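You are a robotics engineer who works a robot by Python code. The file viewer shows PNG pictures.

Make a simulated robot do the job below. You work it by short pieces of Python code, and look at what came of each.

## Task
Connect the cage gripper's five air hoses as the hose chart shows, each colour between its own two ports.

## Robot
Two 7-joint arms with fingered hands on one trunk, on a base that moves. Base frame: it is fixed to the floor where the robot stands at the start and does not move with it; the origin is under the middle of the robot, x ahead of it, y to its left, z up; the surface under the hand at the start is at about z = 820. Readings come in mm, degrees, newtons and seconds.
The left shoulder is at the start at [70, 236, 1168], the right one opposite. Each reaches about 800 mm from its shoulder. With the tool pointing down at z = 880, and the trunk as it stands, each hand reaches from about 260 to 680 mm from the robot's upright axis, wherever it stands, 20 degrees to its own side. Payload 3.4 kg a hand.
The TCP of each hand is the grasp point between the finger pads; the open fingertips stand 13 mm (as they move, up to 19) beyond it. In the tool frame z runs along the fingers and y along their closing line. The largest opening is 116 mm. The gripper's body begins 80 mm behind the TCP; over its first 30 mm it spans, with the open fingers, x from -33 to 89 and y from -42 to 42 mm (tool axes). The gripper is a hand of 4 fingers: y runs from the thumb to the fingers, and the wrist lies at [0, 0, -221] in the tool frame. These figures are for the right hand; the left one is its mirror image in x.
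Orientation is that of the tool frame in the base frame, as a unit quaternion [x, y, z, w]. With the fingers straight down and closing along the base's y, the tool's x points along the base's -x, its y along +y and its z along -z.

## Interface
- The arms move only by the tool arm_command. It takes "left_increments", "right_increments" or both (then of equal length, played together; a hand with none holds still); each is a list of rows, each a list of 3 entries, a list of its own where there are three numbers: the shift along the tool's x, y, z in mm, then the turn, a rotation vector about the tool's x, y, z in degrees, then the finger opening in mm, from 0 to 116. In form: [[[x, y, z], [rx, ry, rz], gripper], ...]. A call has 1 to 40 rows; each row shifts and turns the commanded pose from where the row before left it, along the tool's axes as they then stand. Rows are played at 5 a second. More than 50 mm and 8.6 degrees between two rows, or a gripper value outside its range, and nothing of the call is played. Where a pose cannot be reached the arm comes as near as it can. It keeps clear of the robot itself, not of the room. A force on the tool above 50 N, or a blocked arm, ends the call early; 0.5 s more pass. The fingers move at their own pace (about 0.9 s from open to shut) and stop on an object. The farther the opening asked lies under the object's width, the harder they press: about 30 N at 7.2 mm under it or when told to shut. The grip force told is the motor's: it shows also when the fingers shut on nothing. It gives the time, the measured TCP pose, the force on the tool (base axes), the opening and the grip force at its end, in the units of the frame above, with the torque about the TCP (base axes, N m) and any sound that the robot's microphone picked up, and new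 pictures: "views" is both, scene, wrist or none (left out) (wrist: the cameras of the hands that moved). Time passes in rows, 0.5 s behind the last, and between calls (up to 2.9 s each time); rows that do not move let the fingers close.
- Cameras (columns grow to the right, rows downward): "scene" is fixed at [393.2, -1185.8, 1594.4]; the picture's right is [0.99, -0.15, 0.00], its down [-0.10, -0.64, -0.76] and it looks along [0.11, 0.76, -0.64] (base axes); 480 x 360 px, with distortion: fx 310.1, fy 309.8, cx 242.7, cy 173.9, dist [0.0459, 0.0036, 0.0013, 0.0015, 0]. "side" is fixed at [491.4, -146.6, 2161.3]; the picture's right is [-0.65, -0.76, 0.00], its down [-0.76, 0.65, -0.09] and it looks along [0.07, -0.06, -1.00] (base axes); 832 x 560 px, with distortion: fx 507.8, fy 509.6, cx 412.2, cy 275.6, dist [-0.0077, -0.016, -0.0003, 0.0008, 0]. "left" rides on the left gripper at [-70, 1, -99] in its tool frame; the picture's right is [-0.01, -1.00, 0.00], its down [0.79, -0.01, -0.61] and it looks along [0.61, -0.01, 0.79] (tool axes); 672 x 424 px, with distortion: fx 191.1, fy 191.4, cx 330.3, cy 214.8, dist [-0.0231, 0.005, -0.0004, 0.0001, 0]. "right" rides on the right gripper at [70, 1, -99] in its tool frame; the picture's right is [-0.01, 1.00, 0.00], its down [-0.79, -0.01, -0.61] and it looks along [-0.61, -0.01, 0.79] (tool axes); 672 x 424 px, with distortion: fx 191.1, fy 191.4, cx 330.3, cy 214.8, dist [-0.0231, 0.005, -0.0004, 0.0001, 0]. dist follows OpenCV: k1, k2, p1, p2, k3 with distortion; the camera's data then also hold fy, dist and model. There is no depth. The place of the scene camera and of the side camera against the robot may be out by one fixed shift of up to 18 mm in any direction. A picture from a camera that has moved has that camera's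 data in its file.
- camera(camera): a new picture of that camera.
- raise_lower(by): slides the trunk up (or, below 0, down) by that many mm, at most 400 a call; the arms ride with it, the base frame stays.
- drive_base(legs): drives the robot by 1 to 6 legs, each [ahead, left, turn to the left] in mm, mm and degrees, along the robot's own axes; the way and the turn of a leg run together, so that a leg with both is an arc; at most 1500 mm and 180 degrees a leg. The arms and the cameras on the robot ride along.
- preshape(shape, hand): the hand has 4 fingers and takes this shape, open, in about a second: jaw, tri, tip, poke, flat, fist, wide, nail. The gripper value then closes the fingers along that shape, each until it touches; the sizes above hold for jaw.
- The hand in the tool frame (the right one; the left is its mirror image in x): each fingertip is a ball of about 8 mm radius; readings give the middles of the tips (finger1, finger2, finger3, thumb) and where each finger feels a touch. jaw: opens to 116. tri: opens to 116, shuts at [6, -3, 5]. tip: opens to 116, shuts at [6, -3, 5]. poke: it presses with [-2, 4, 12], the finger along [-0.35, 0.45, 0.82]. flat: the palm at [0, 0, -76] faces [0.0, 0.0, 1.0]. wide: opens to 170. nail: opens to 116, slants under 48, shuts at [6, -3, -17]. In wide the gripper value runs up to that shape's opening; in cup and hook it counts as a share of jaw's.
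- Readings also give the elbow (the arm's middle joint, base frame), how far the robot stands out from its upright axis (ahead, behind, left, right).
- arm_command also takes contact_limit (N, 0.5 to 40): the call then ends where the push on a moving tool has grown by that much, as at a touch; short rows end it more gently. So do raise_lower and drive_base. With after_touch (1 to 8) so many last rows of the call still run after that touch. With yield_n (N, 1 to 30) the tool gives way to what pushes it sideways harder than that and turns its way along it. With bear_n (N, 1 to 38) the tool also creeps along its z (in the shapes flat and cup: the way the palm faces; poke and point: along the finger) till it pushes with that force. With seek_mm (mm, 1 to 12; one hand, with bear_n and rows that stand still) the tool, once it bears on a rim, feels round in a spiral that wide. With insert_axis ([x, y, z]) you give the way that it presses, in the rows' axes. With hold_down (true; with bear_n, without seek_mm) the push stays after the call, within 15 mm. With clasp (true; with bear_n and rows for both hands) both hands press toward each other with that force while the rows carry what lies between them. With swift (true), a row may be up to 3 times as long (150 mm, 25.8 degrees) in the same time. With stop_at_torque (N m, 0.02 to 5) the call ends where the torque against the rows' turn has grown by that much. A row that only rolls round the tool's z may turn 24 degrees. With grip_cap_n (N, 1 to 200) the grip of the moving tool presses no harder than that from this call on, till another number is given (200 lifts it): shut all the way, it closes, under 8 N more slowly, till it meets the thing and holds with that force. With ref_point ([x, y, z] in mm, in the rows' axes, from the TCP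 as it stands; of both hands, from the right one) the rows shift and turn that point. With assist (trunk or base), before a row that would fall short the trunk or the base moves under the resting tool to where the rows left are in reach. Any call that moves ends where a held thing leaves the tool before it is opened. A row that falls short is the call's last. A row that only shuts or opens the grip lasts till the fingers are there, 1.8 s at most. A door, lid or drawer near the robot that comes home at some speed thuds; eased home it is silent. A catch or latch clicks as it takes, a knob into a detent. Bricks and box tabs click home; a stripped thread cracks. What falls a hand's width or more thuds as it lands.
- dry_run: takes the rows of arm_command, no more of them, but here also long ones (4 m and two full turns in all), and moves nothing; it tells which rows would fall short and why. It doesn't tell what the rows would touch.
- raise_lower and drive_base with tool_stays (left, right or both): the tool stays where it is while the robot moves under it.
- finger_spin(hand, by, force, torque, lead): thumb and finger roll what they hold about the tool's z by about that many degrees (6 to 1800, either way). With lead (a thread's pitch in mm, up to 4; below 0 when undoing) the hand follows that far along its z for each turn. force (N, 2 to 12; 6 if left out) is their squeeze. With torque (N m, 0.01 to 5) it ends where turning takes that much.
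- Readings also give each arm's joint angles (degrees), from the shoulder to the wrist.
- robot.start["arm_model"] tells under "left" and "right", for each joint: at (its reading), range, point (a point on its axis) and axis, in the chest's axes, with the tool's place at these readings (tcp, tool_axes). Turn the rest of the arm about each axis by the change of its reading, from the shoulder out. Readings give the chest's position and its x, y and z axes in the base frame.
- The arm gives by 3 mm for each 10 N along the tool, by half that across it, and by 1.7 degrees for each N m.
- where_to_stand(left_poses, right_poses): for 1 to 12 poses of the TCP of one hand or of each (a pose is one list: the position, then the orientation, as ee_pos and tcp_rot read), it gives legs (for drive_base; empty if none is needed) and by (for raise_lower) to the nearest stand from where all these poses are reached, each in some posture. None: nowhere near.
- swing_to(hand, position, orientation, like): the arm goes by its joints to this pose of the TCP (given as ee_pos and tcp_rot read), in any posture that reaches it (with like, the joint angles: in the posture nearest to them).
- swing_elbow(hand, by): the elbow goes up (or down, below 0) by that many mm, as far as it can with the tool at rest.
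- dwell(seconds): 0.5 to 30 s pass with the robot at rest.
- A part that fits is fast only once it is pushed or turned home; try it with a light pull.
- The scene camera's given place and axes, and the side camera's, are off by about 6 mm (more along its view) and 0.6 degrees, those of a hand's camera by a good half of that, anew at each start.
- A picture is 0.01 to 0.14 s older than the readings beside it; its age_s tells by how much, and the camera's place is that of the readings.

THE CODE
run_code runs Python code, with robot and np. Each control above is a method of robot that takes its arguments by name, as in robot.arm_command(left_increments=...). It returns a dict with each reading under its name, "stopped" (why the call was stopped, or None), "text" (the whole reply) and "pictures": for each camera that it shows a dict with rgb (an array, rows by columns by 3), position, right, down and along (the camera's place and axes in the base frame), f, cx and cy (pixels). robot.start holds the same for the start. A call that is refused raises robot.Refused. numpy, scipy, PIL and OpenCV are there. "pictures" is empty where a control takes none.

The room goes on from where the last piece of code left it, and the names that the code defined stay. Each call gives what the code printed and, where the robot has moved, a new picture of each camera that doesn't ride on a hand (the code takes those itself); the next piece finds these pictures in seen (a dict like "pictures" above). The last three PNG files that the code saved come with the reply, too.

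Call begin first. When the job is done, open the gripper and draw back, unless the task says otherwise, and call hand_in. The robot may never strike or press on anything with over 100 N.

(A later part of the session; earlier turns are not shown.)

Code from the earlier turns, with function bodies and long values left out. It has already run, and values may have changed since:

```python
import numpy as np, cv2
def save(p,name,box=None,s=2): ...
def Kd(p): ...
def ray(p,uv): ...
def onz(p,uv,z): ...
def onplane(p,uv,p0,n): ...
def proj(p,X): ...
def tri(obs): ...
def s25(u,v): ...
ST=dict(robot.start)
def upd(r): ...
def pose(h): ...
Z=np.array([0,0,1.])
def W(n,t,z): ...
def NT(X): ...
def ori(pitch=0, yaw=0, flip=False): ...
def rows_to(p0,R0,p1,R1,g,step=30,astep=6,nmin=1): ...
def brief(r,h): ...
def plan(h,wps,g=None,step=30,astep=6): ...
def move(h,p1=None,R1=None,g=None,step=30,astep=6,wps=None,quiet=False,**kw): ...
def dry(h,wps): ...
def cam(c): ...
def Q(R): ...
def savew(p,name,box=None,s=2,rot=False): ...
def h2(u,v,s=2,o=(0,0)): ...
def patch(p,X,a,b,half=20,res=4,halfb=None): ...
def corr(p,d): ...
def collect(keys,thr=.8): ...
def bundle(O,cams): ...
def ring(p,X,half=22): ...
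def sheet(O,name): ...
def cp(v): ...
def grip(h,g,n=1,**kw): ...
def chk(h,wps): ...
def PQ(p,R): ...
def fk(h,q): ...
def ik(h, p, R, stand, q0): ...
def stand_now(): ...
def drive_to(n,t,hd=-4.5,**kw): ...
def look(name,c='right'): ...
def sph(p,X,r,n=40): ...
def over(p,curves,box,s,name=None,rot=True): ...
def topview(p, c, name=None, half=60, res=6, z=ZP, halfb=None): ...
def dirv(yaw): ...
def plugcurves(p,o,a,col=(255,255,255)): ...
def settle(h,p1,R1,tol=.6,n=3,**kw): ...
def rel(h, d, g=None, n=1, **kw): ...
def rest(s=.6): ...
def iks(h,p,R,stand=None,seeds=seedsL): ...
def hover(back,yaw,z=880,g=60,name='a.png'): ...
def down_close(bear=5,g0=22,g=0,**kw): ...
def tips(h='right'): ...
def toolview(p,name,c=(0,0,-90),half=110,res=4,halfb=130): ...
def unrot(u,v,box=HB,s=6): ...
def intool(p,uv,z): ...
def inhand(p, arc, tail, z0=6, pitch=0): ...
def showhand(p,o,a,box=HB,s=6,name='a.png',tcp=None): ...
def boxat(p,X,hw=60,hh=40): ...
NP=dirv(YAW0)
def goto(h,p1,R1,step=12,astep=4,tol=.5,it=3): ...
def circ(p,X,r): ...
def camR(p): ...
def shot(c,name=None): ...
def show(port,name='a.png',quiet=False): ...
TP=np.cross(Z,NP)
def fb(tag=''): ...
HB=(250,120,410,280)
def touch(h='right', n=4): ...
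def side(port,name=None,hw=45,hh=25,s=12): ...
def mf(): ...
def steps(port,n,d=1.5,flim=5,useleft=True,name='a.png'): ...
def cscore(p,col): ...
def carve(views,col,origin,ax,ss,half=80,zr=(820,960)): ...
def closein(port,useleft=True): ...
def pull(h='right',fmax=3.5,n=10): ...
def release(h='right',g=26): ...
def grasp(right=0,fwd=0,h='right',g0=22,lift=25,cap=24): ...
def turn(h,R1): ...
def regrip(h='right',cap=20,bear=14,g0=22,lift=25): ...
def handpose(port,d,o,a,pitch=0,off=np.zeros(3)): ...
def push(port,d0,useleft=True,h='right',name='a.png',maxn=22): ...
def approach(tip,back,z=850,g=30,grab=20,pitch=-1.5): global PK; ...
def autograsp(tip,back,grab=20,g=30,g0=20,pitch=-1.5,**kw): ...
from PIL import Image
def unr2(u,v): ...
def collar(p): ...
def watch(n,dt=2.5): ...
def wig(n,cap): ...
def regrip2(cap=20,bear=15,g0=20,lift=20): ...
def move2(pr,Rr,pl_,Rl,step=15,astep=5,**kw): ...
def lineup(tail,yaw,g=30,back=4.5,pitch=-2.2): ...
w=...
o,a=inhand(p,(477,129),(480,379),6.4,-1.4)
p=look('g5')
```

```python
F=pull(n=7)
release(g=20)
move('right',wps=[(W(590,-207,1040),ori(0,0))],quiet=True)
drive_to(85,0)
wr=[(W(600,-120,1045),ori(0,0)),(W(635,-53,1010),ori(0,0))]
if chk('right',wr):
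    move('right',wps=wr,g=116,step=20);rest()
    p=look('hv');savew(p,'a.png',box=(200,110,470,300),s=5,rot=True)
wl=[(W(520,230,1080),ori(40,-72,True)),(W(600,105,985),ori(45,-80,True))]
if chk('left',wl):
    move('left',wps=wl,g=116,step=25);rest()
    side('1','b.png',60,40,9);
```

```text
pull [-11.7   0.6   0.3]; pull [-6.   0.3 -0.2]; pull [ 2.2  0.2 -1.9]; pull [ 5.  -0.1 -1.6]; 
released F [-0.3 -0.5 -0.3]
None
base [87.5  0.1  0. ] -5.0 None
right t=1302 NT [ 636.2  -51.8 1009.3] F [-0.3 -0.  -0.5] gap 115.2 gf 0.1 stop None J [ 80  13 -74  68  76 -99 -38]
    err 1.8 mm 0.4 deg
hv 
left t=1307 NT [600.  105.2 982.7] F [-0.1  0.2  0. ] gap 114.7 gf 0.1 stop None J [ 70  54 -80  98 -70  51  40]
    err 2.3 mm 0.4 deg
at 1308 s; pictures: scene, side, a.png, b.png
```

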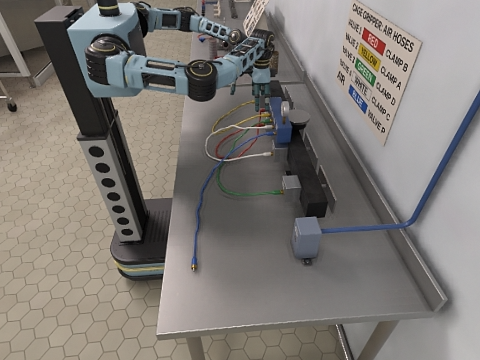

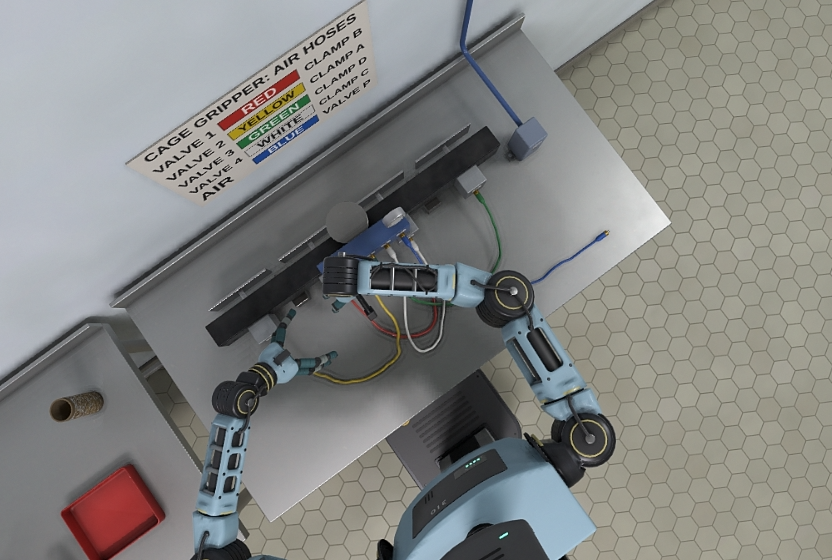

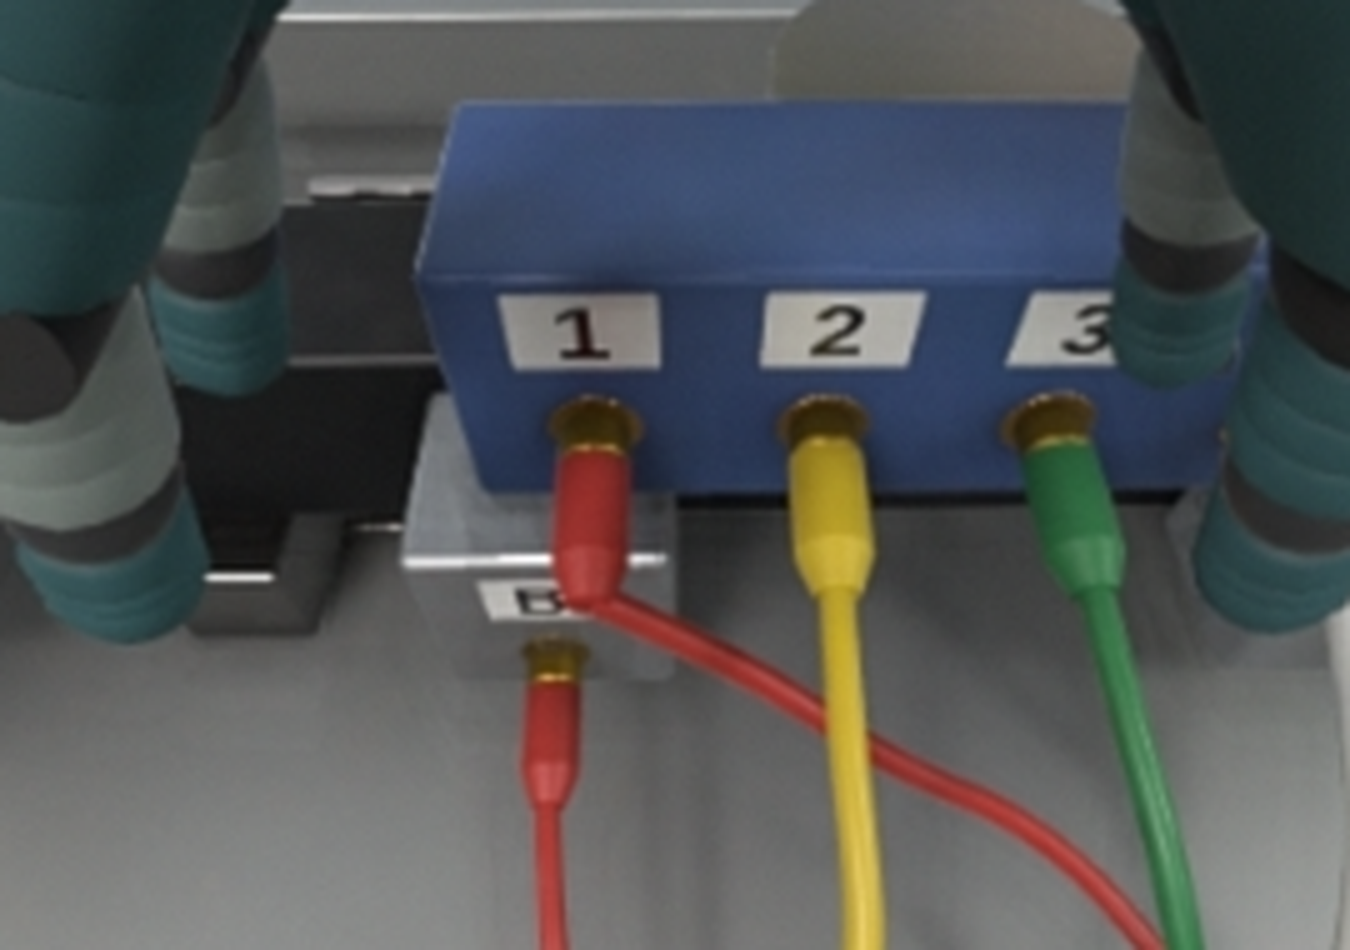

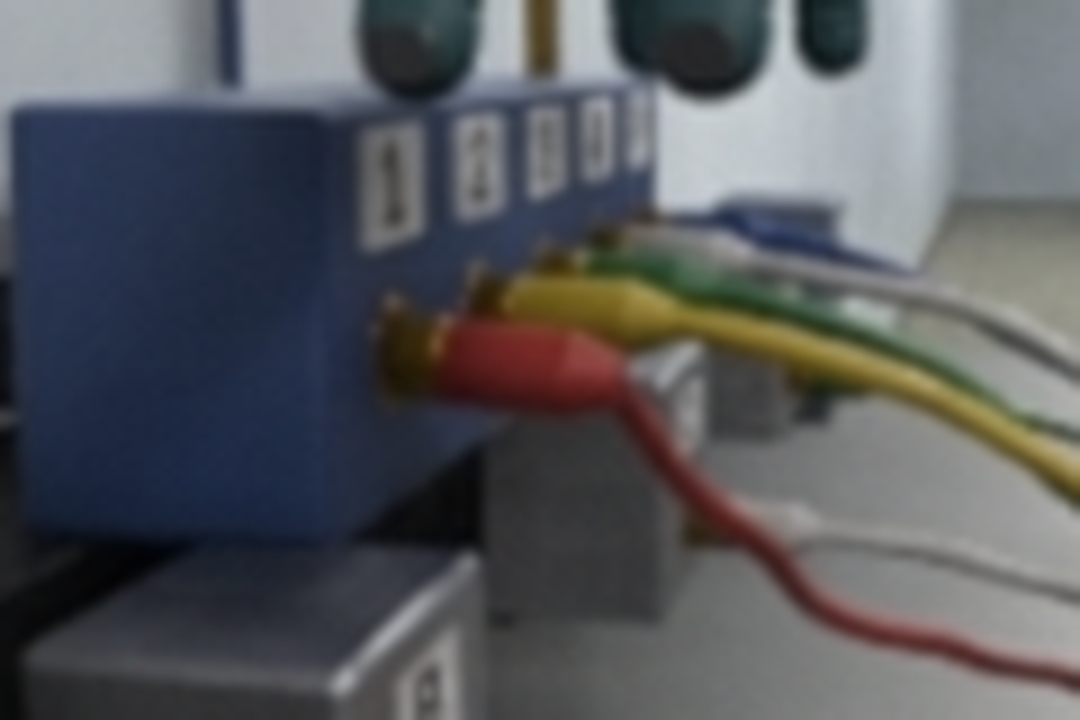

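```python
o=np.array([-41.,0,4.5]);a=np.array([-1.,0,0]);CURP='1'
hp=handpose('1',0,o,a,0);print(NT(hp[0]))
tgt=hp[0]-Z*1.5
move('right',tgt+Z*45,hp[1],g=22,step=12,quiet=True);rest(.5)
r=rel('right',-Z*25,n=5,contact_limit=3);rest(.5)
p=look('g2');over(p,[],HB,6,'a.png');side('1','b.png',60,40,9);brief(ST,'right')
```

```text
[633.4 -31.7 960.4]
g2 
right t=1312 NT [632.2 -30.5 979.1] F [0.8 0.4 1.3] gap 22.1 gf 0.1 stop None J [ 77  10 -75  66  73 -96 -38]
at 1312 s; pictures: scene, side, a.png, b.png
```

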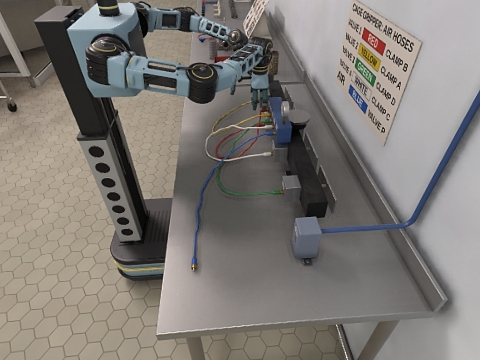

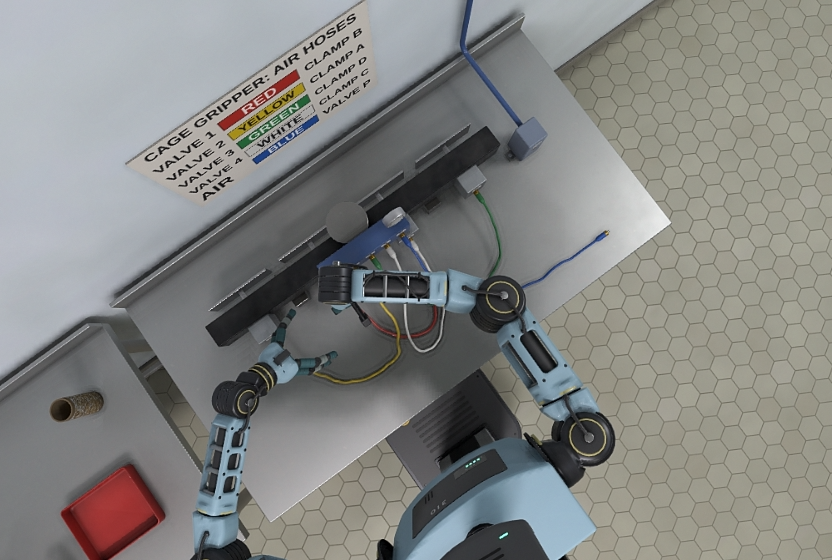

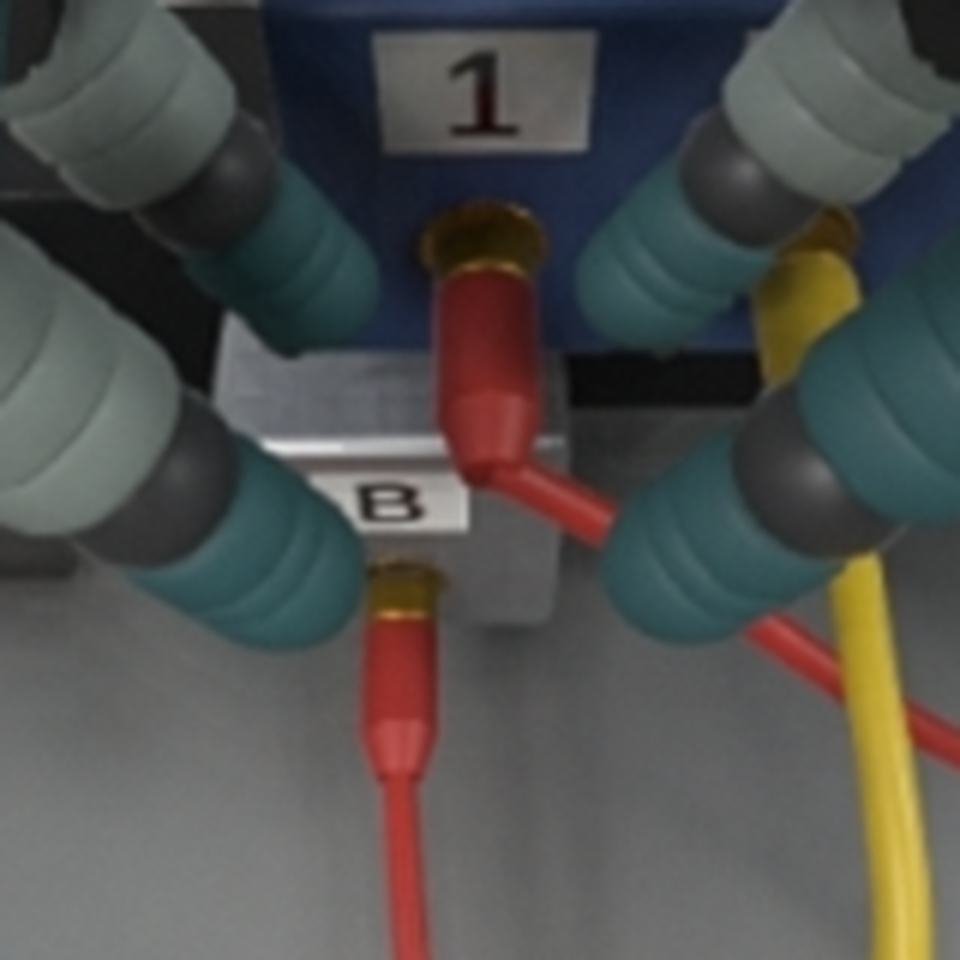

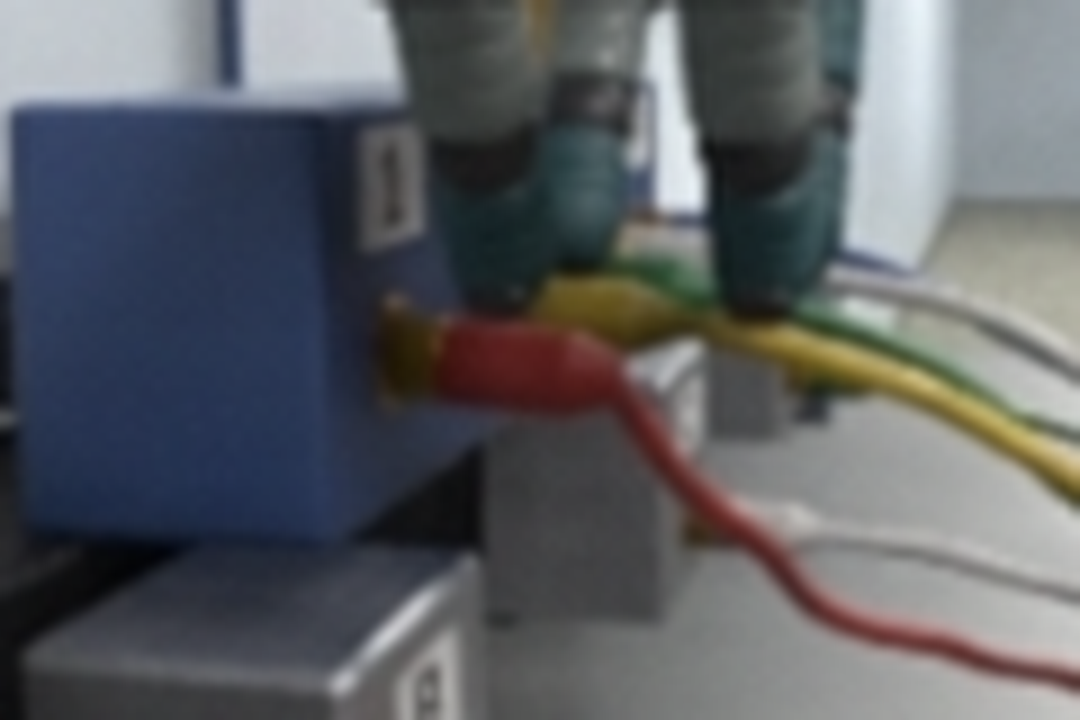

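```python
rel('right',-TP*1.0+NP*1.5,n=1)
r=rel('right',-Z*21,n=6,contact_limit=3);brief(r,'right');rest(.5)
p=look('g2');over(p,[],HB,6,'a.png')
for g in (16,10): grip('right',g,2,grip_cap_n=8)
r=grip('right',0,6,grip_cap_n=8);brief(r,'right');touch(n=3)
p=look('g2');over(p,[],HB,6,'b.png');side('1','c.png',60,40,9);
```

```text
right t=1314 NT [633.4 -32.5 957.7] F [1.1 0.1 0. ] gap 22.1 gf 0.0 stop None J [ 75  10 -76  65  72 -94 -38]
g2 
right t=1319 NT [633.5 -32.5 957.6] F [-0.2 -1.8 -0.6] gap 4.0 gf 8.1 stop None J [ 75  10 -76  65  72 -94 -38]
   > right_touch: [-, [-18.4, 7.4, 4.2], [-19.3, -7.7, 4.8], -]
  touch [[nan, nan, nan], [-18.8, 7.0, 3.8], [-19.1, -7.3, 5.1], [nan, nan, nan]] tips [[19.7, 4.3, 3.1], [-18.8, 12.9, 4.2], [-19.3, -12.2, 4.0], [17.7, -6.1, 3.5]] gap 4.0 8.1
g2
at 1321 s; pictures: scene, side, a.png, b.png, c.png
```

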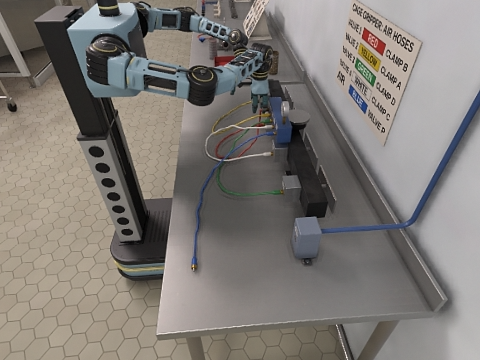

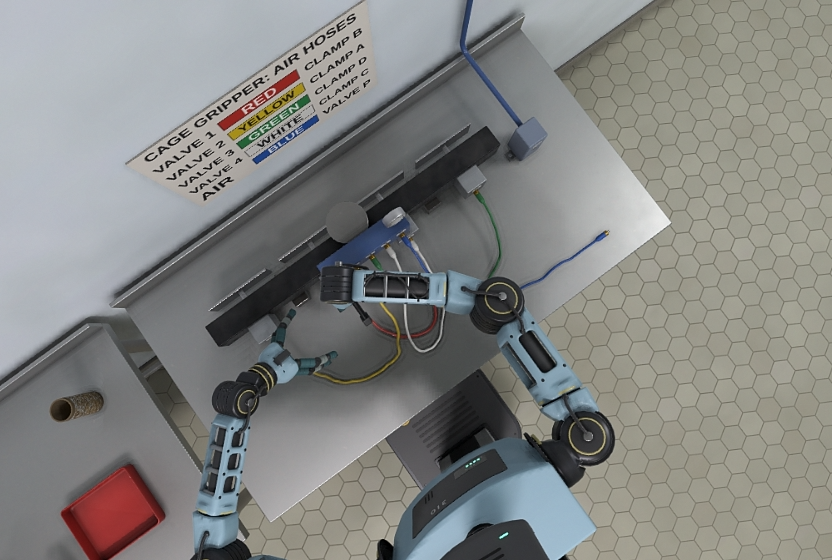

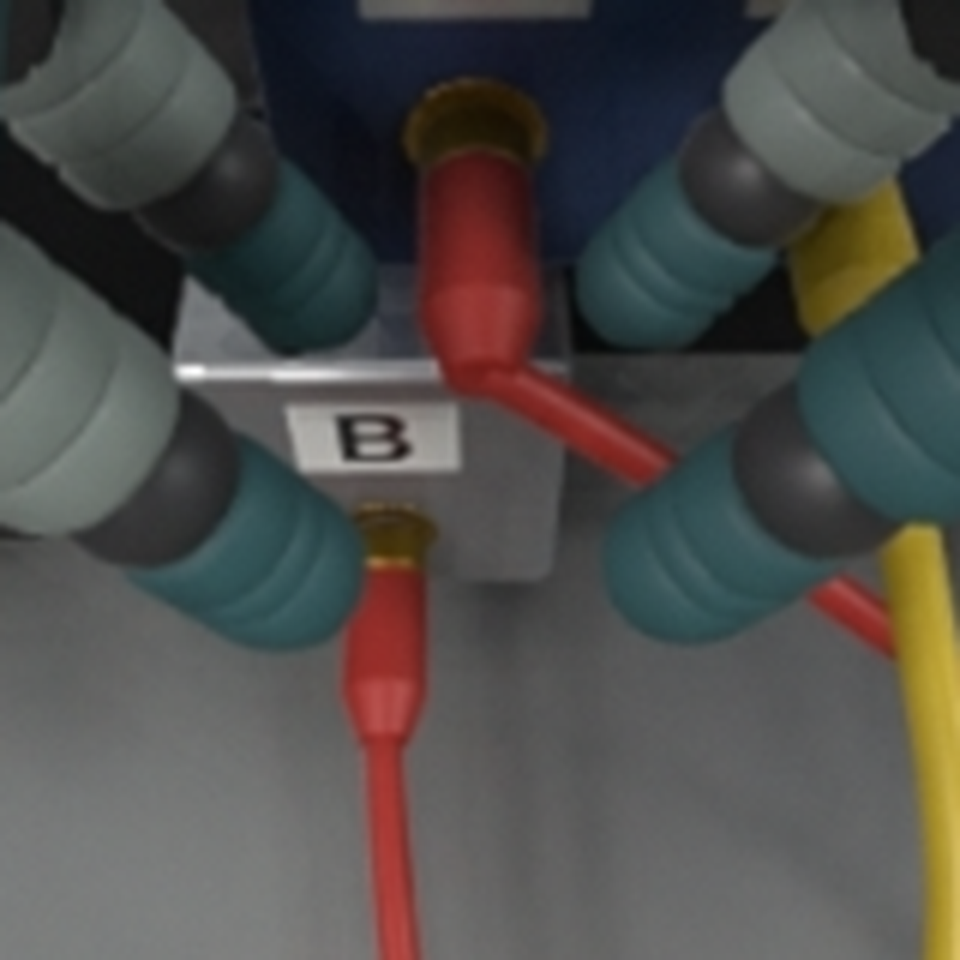

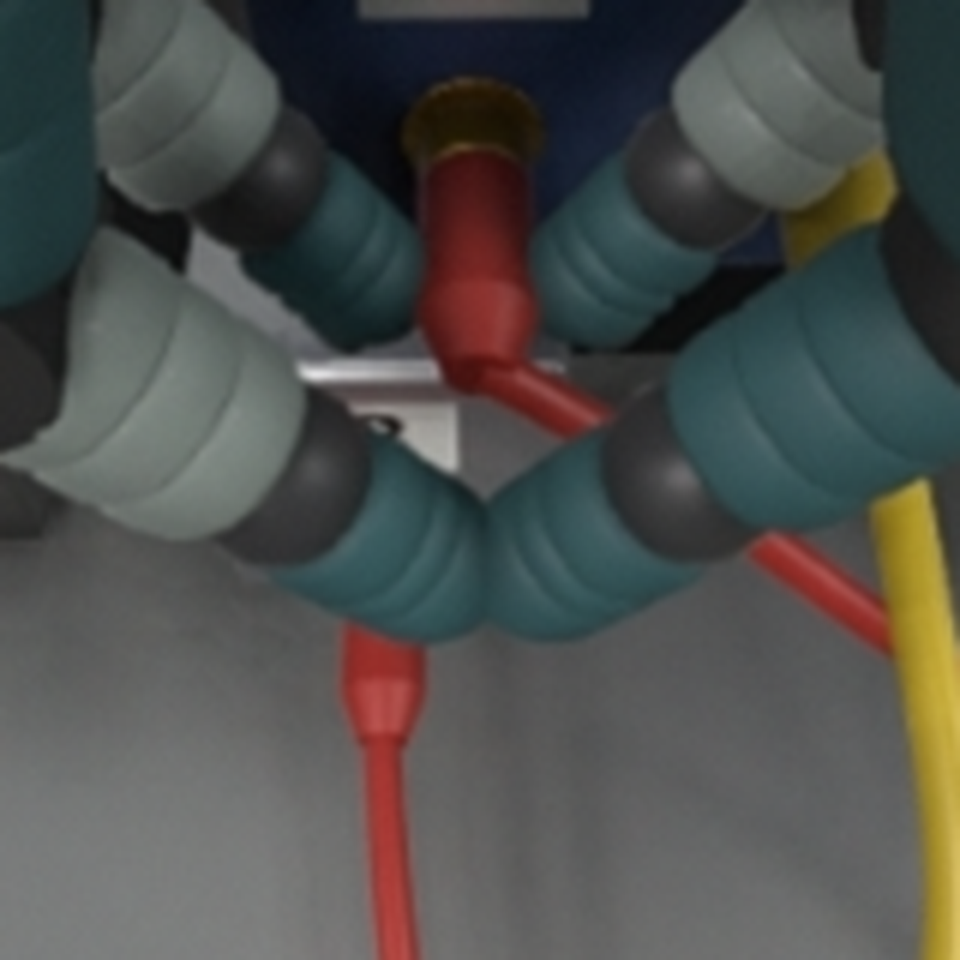

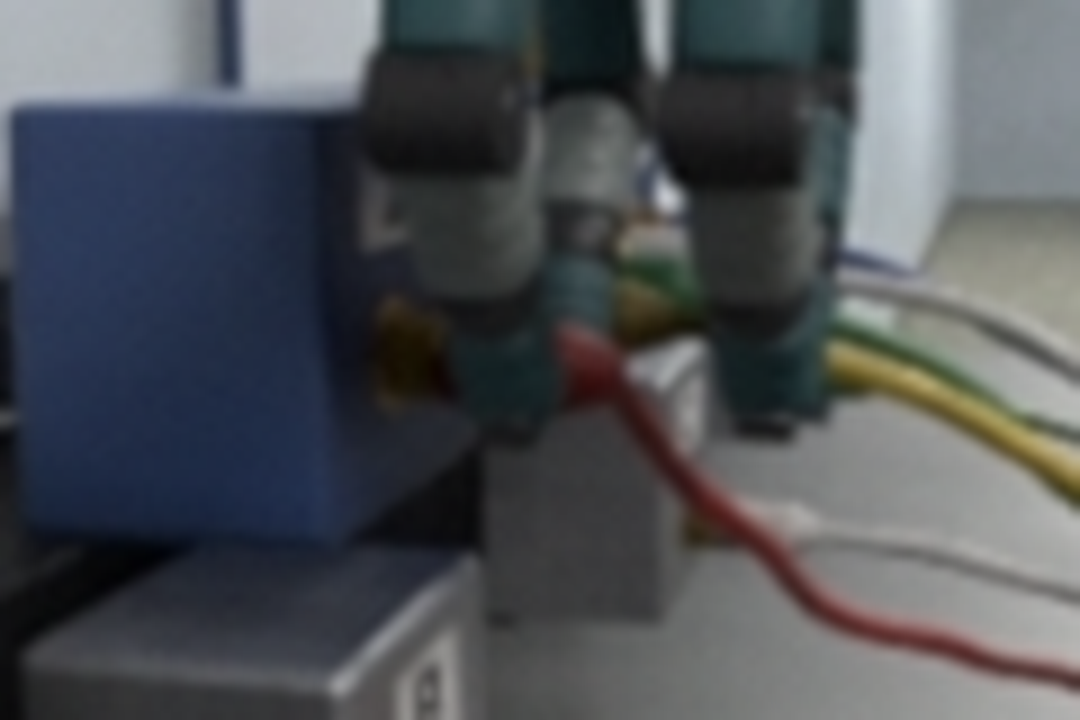

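```python
r=grip('right',0,5,grip_cap_n=20);brief(r,'right');print(mf())
ims=[side('1',None,40,26,6)]
F=pull(fmax=5.5,n=7);ims.append(side('1',None,40,26,6));tips()
for i in range(12):
    r=rel('right',NP*1.3,n=1);t=r['text'];r=rest(.5);t+='\n'+r['text'];F=NT(r.get('right_mean force'))
    print('push',F,[l for l in t.split('\n') if l.startswith('heard')])
    if F[0]<-10.5: break
ims.append(side('1',None,40,26,6))
F=pull(fmax=5,n=9);ims.append(side('1',None,40,26,6))
Image.fromarray(np.vstack([np.hstack(ims[:2]),np.hstack(ims[2:])])).save('a.png')
p=look('g2');over(p,[],HB,6,'b.png');
```

```text
right t=1322 NT [633.5 -32.4 957.5] F [ 0.1 -0.1 -0.7] gap 4.4 gf 19.8 stop None J [ 75  10 -76  65  72 -94 -38]
   > right_touch: [-, [-19.3, 7.1, 4.5], [-18.9, -5.9, 4.0], -]
[-0.3  0.  -0.3]
pull [ 2.  -0.2 -0.3]; pull [ 4.7  0.  -0.5]; pull [ 4.7 -0.  -0.4]; pull [ 7.6  0.3 -0.2]; 
   tips [[19.7, 4.3, 3.1], [-18.7, 11.8, 3.8], [-19.3, -12.2, 4.0], [17.3, -5.0, 2.9]] touch ['right_touch: [-, [-18.6, 6.6, 4.3], [-19.3, -7.4, 3.0], -]']
push [ 7.6 -0.1  0.1] []
push [ 3.9 -0.2  0.1] []
push [ 0.6 -0.7 -0.7] []
push [-2.8 -0.5 -1. ] []
push [-6.2 -0.3 -0.9] []
push [-8.7 -0.8 -0.8] []
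push [-11.1  -0.6  -0.3] []
pull [-8.1 -1.   0.6]; pull [-2.4 -0.9  1. ]; pull [1.2 0.8 1.5]; pull [ 2.1  0.3 -0. ]; pull [ 4.8  0.  -0. ]; pull [ 8.3  0.1 -0.1]; 
g2
at 1339 s; pictures: scene, side, a.png, b.png
```

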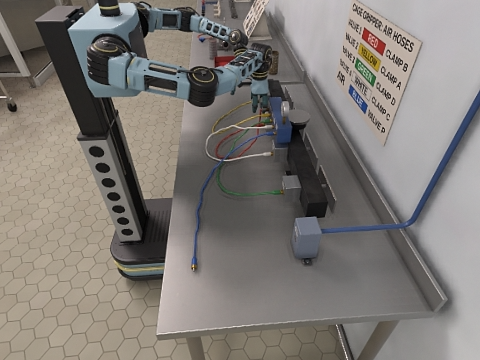

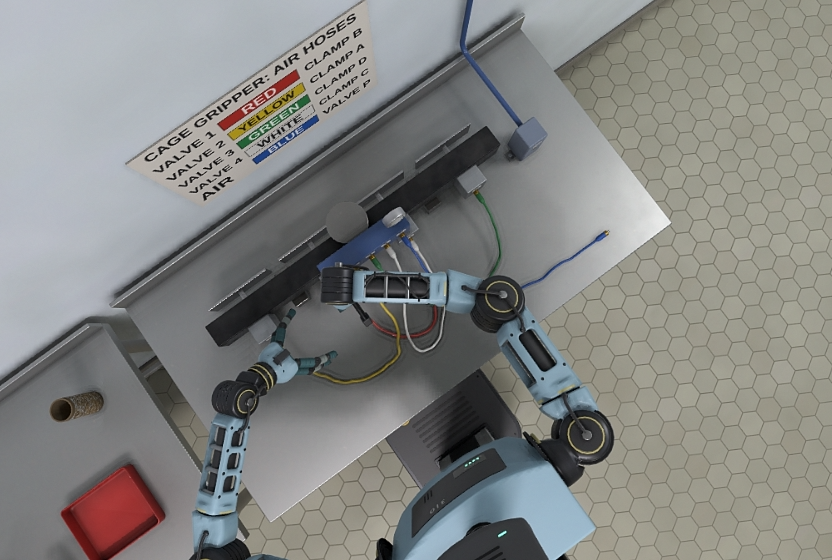

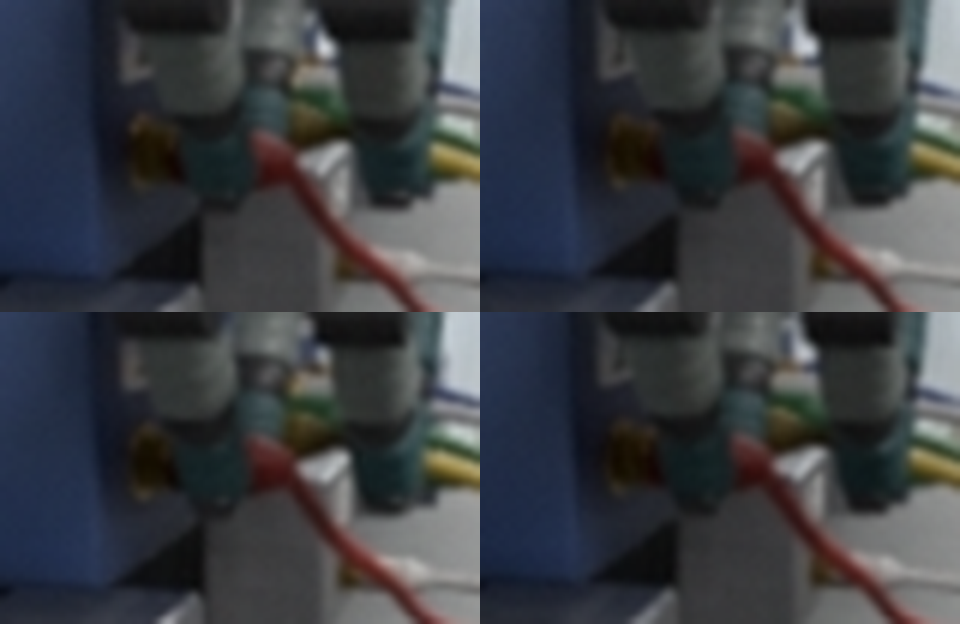

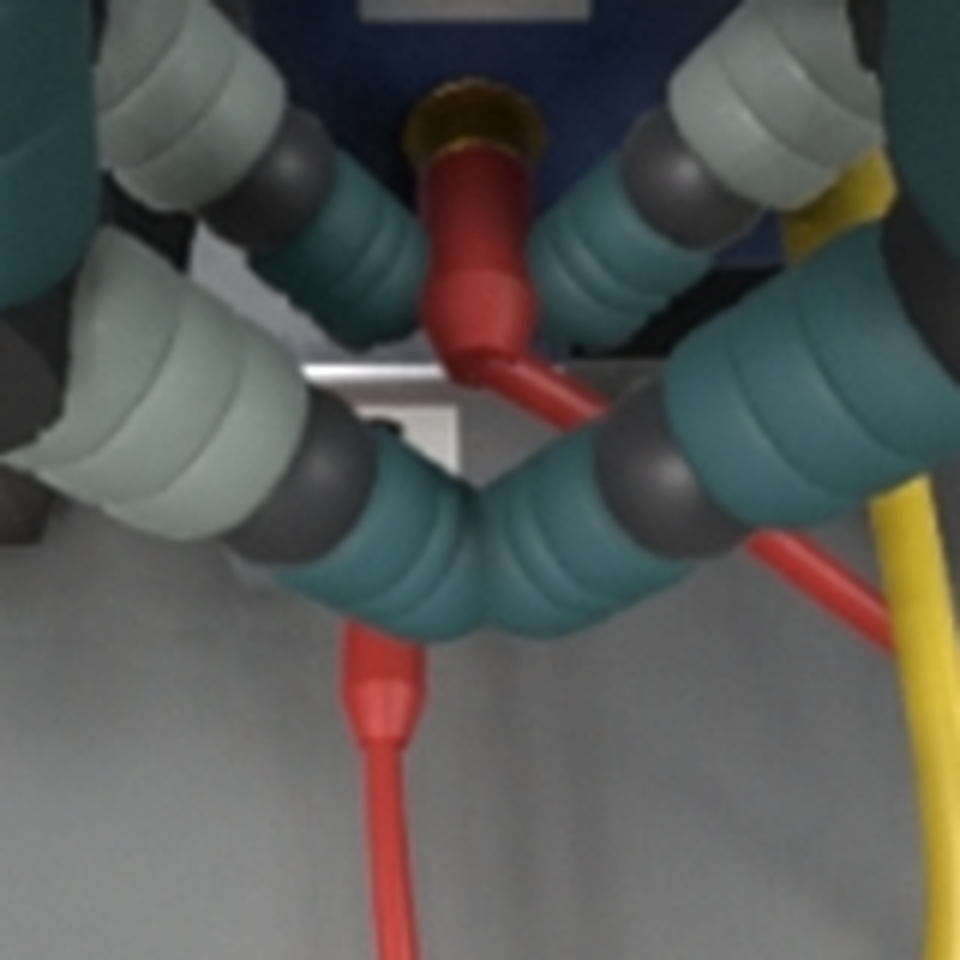

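```python
for i in range(10):
    r=rel('right',NP*1.5,n=1);t=r['text'];r=rest(.5);t+='\n'+r['text'];F=NT(r.get('right_mean force'))
    print('push',F,[l for l in t.split('\n') if l.startswith('heard')])
    if F[0]<-8: break
for i in range(5):
    r=rel('right',-NP*1.3,n=1);F=mf();print(F)
    if F[0]>-2: break
grip('right',20,4);r=rel('right',-NP*6+Z*32,n=5,contact_limit=4);print(r['stopped'])
move('right',W(635,-53,1012),ori(0,0),quiet=True);grip('right',116,5);rest()
p=look('hv');savew(p,'a.png',box=(200,110,470,300),s=5,rot=True);side('1','b.png',60,40,9)
move('right',W(520,-200,1070),ori(0,-30),g=50,quiet=True)
move('left',W(500,230,1090),ori(40,-72,True),quiet=True);
```

```text
push [ 6.7  0.1 -0.4] []
push [1.7 0.2 0.8] []
push [-2.4 -0.5 -0.5] []
push [-5.8 -0.6 -0.6] []
push [-8.9 -0.3 -0.4] []
[-7.5 -0.8 -0.4]
[-4.  -0.7 -0.4]
[-1.6 -0.5 -0.8]
None
hv
at 1358 s; pictures: scene, side, a.png, b.png
```

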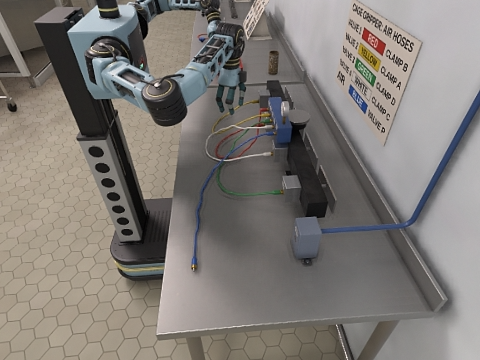

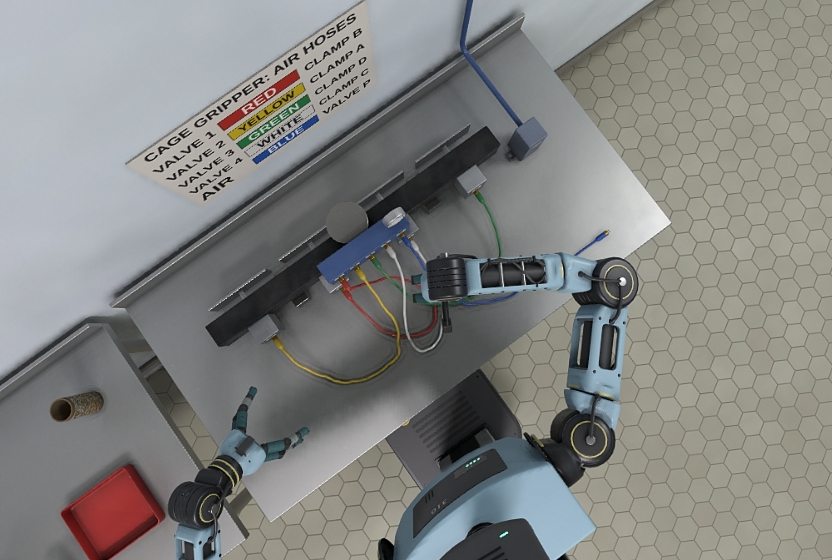

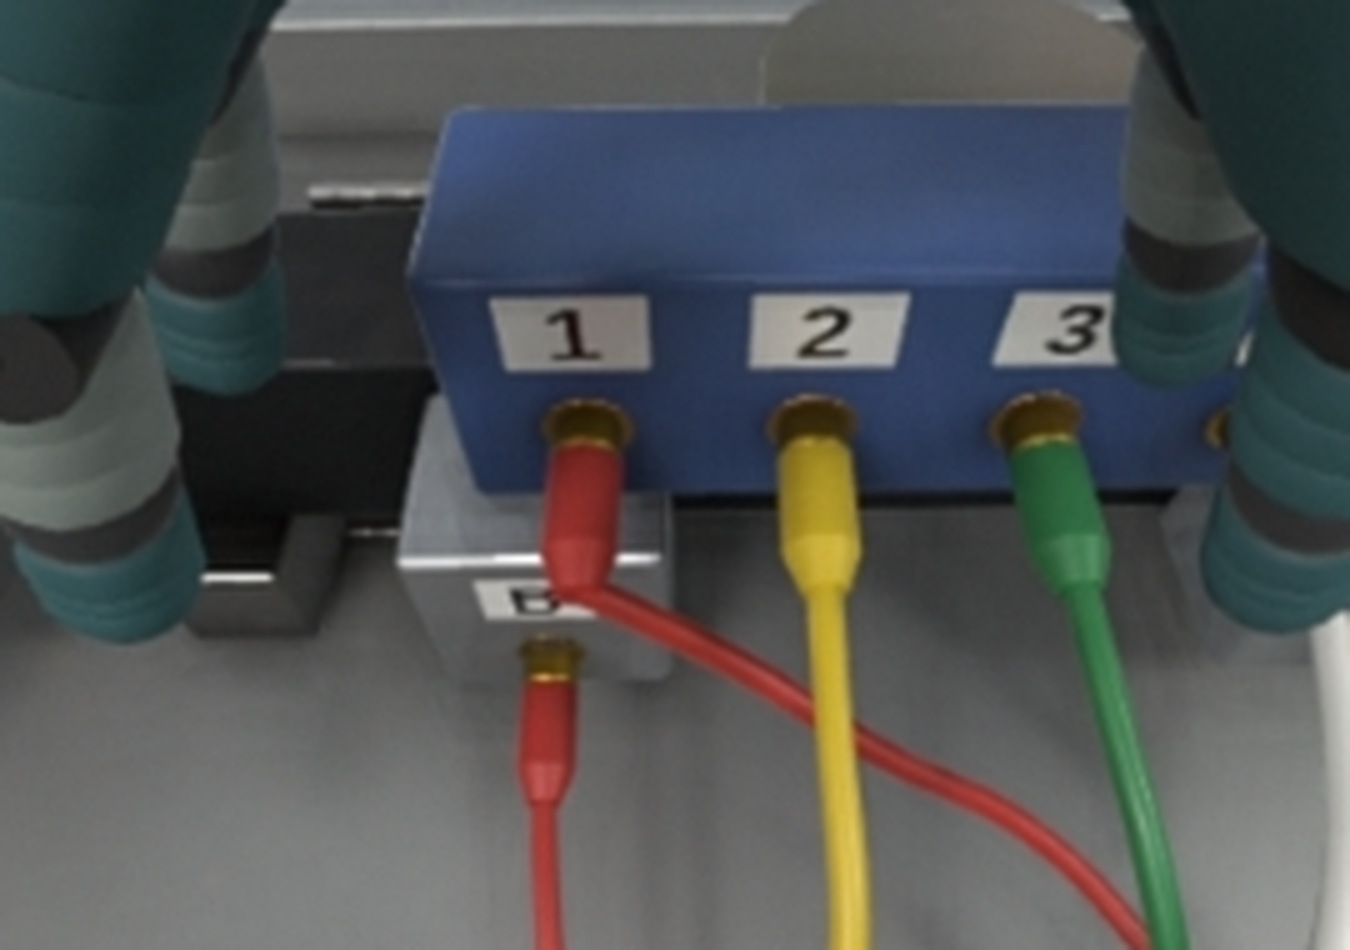

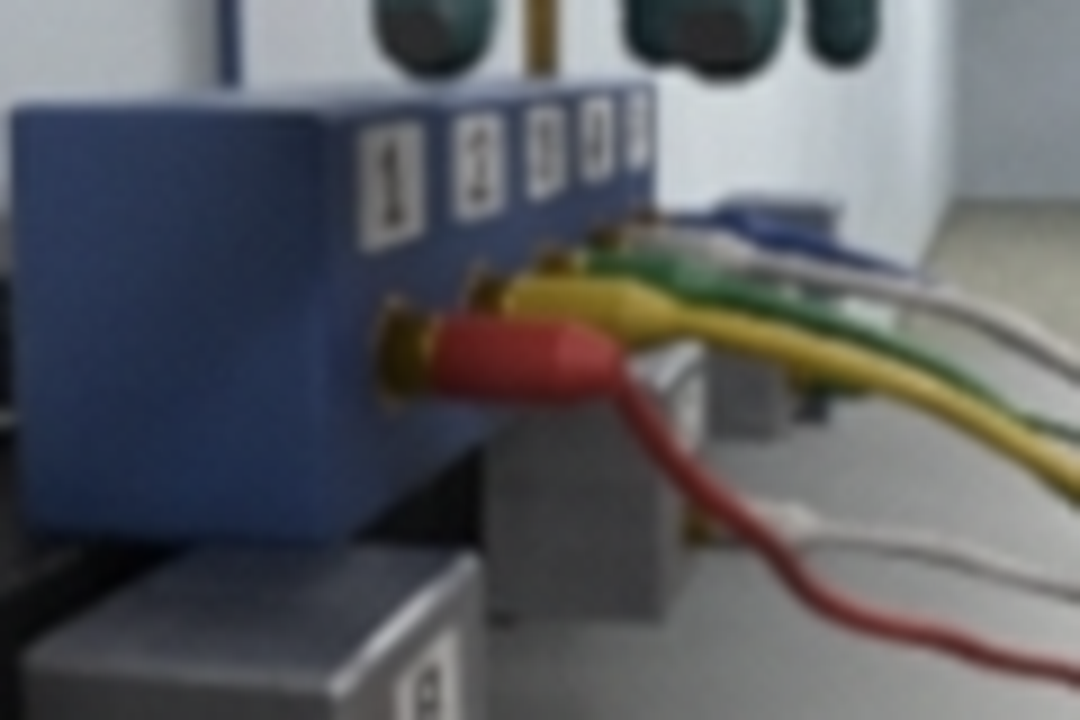

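```python
drive_to(60,-285)
wr=[(W(540,-600,1020),ori(0,0))]
if chk('right',wr): move('right',wps=wr,g=60,step=25)
wl=[(W(520,-330,1110),ori(55,-88,True))]
if chk('left',wl): move('left',wps=wl,g=116,step=25)
rest()
p=look('hv');savew(p,'a.png',rot=True)
pl=look('hl','left');tp,tR=pose('right');toolview(pl,'b.png');savew(pl,'c.png',rot=True)
```

```text
base [  62.2 -283.1    0. ] -4.4 None
right t=1363 NT [ 541.4 -599.6 1019.8] F [0.9 0.4 0.7] gap 59.6 gf 0.1 stop None J [ 76  64 -70 101  85 -98 -54]
    err 1.5 mm 0.3 deg
left t=1367 NT [ 519.3 -329.3 1110.3] F [-0.6 -1.1 -0.6] gap 114.7 gf 0.0 stop None J [ 76  39 -72 106 -72  51  58]
    err 1.1 mm 0.2 deg
hv AIR(-0.8,1.9)
hl
at 1368 s; pictures: scene, side, a.png, b.png, c.png
```

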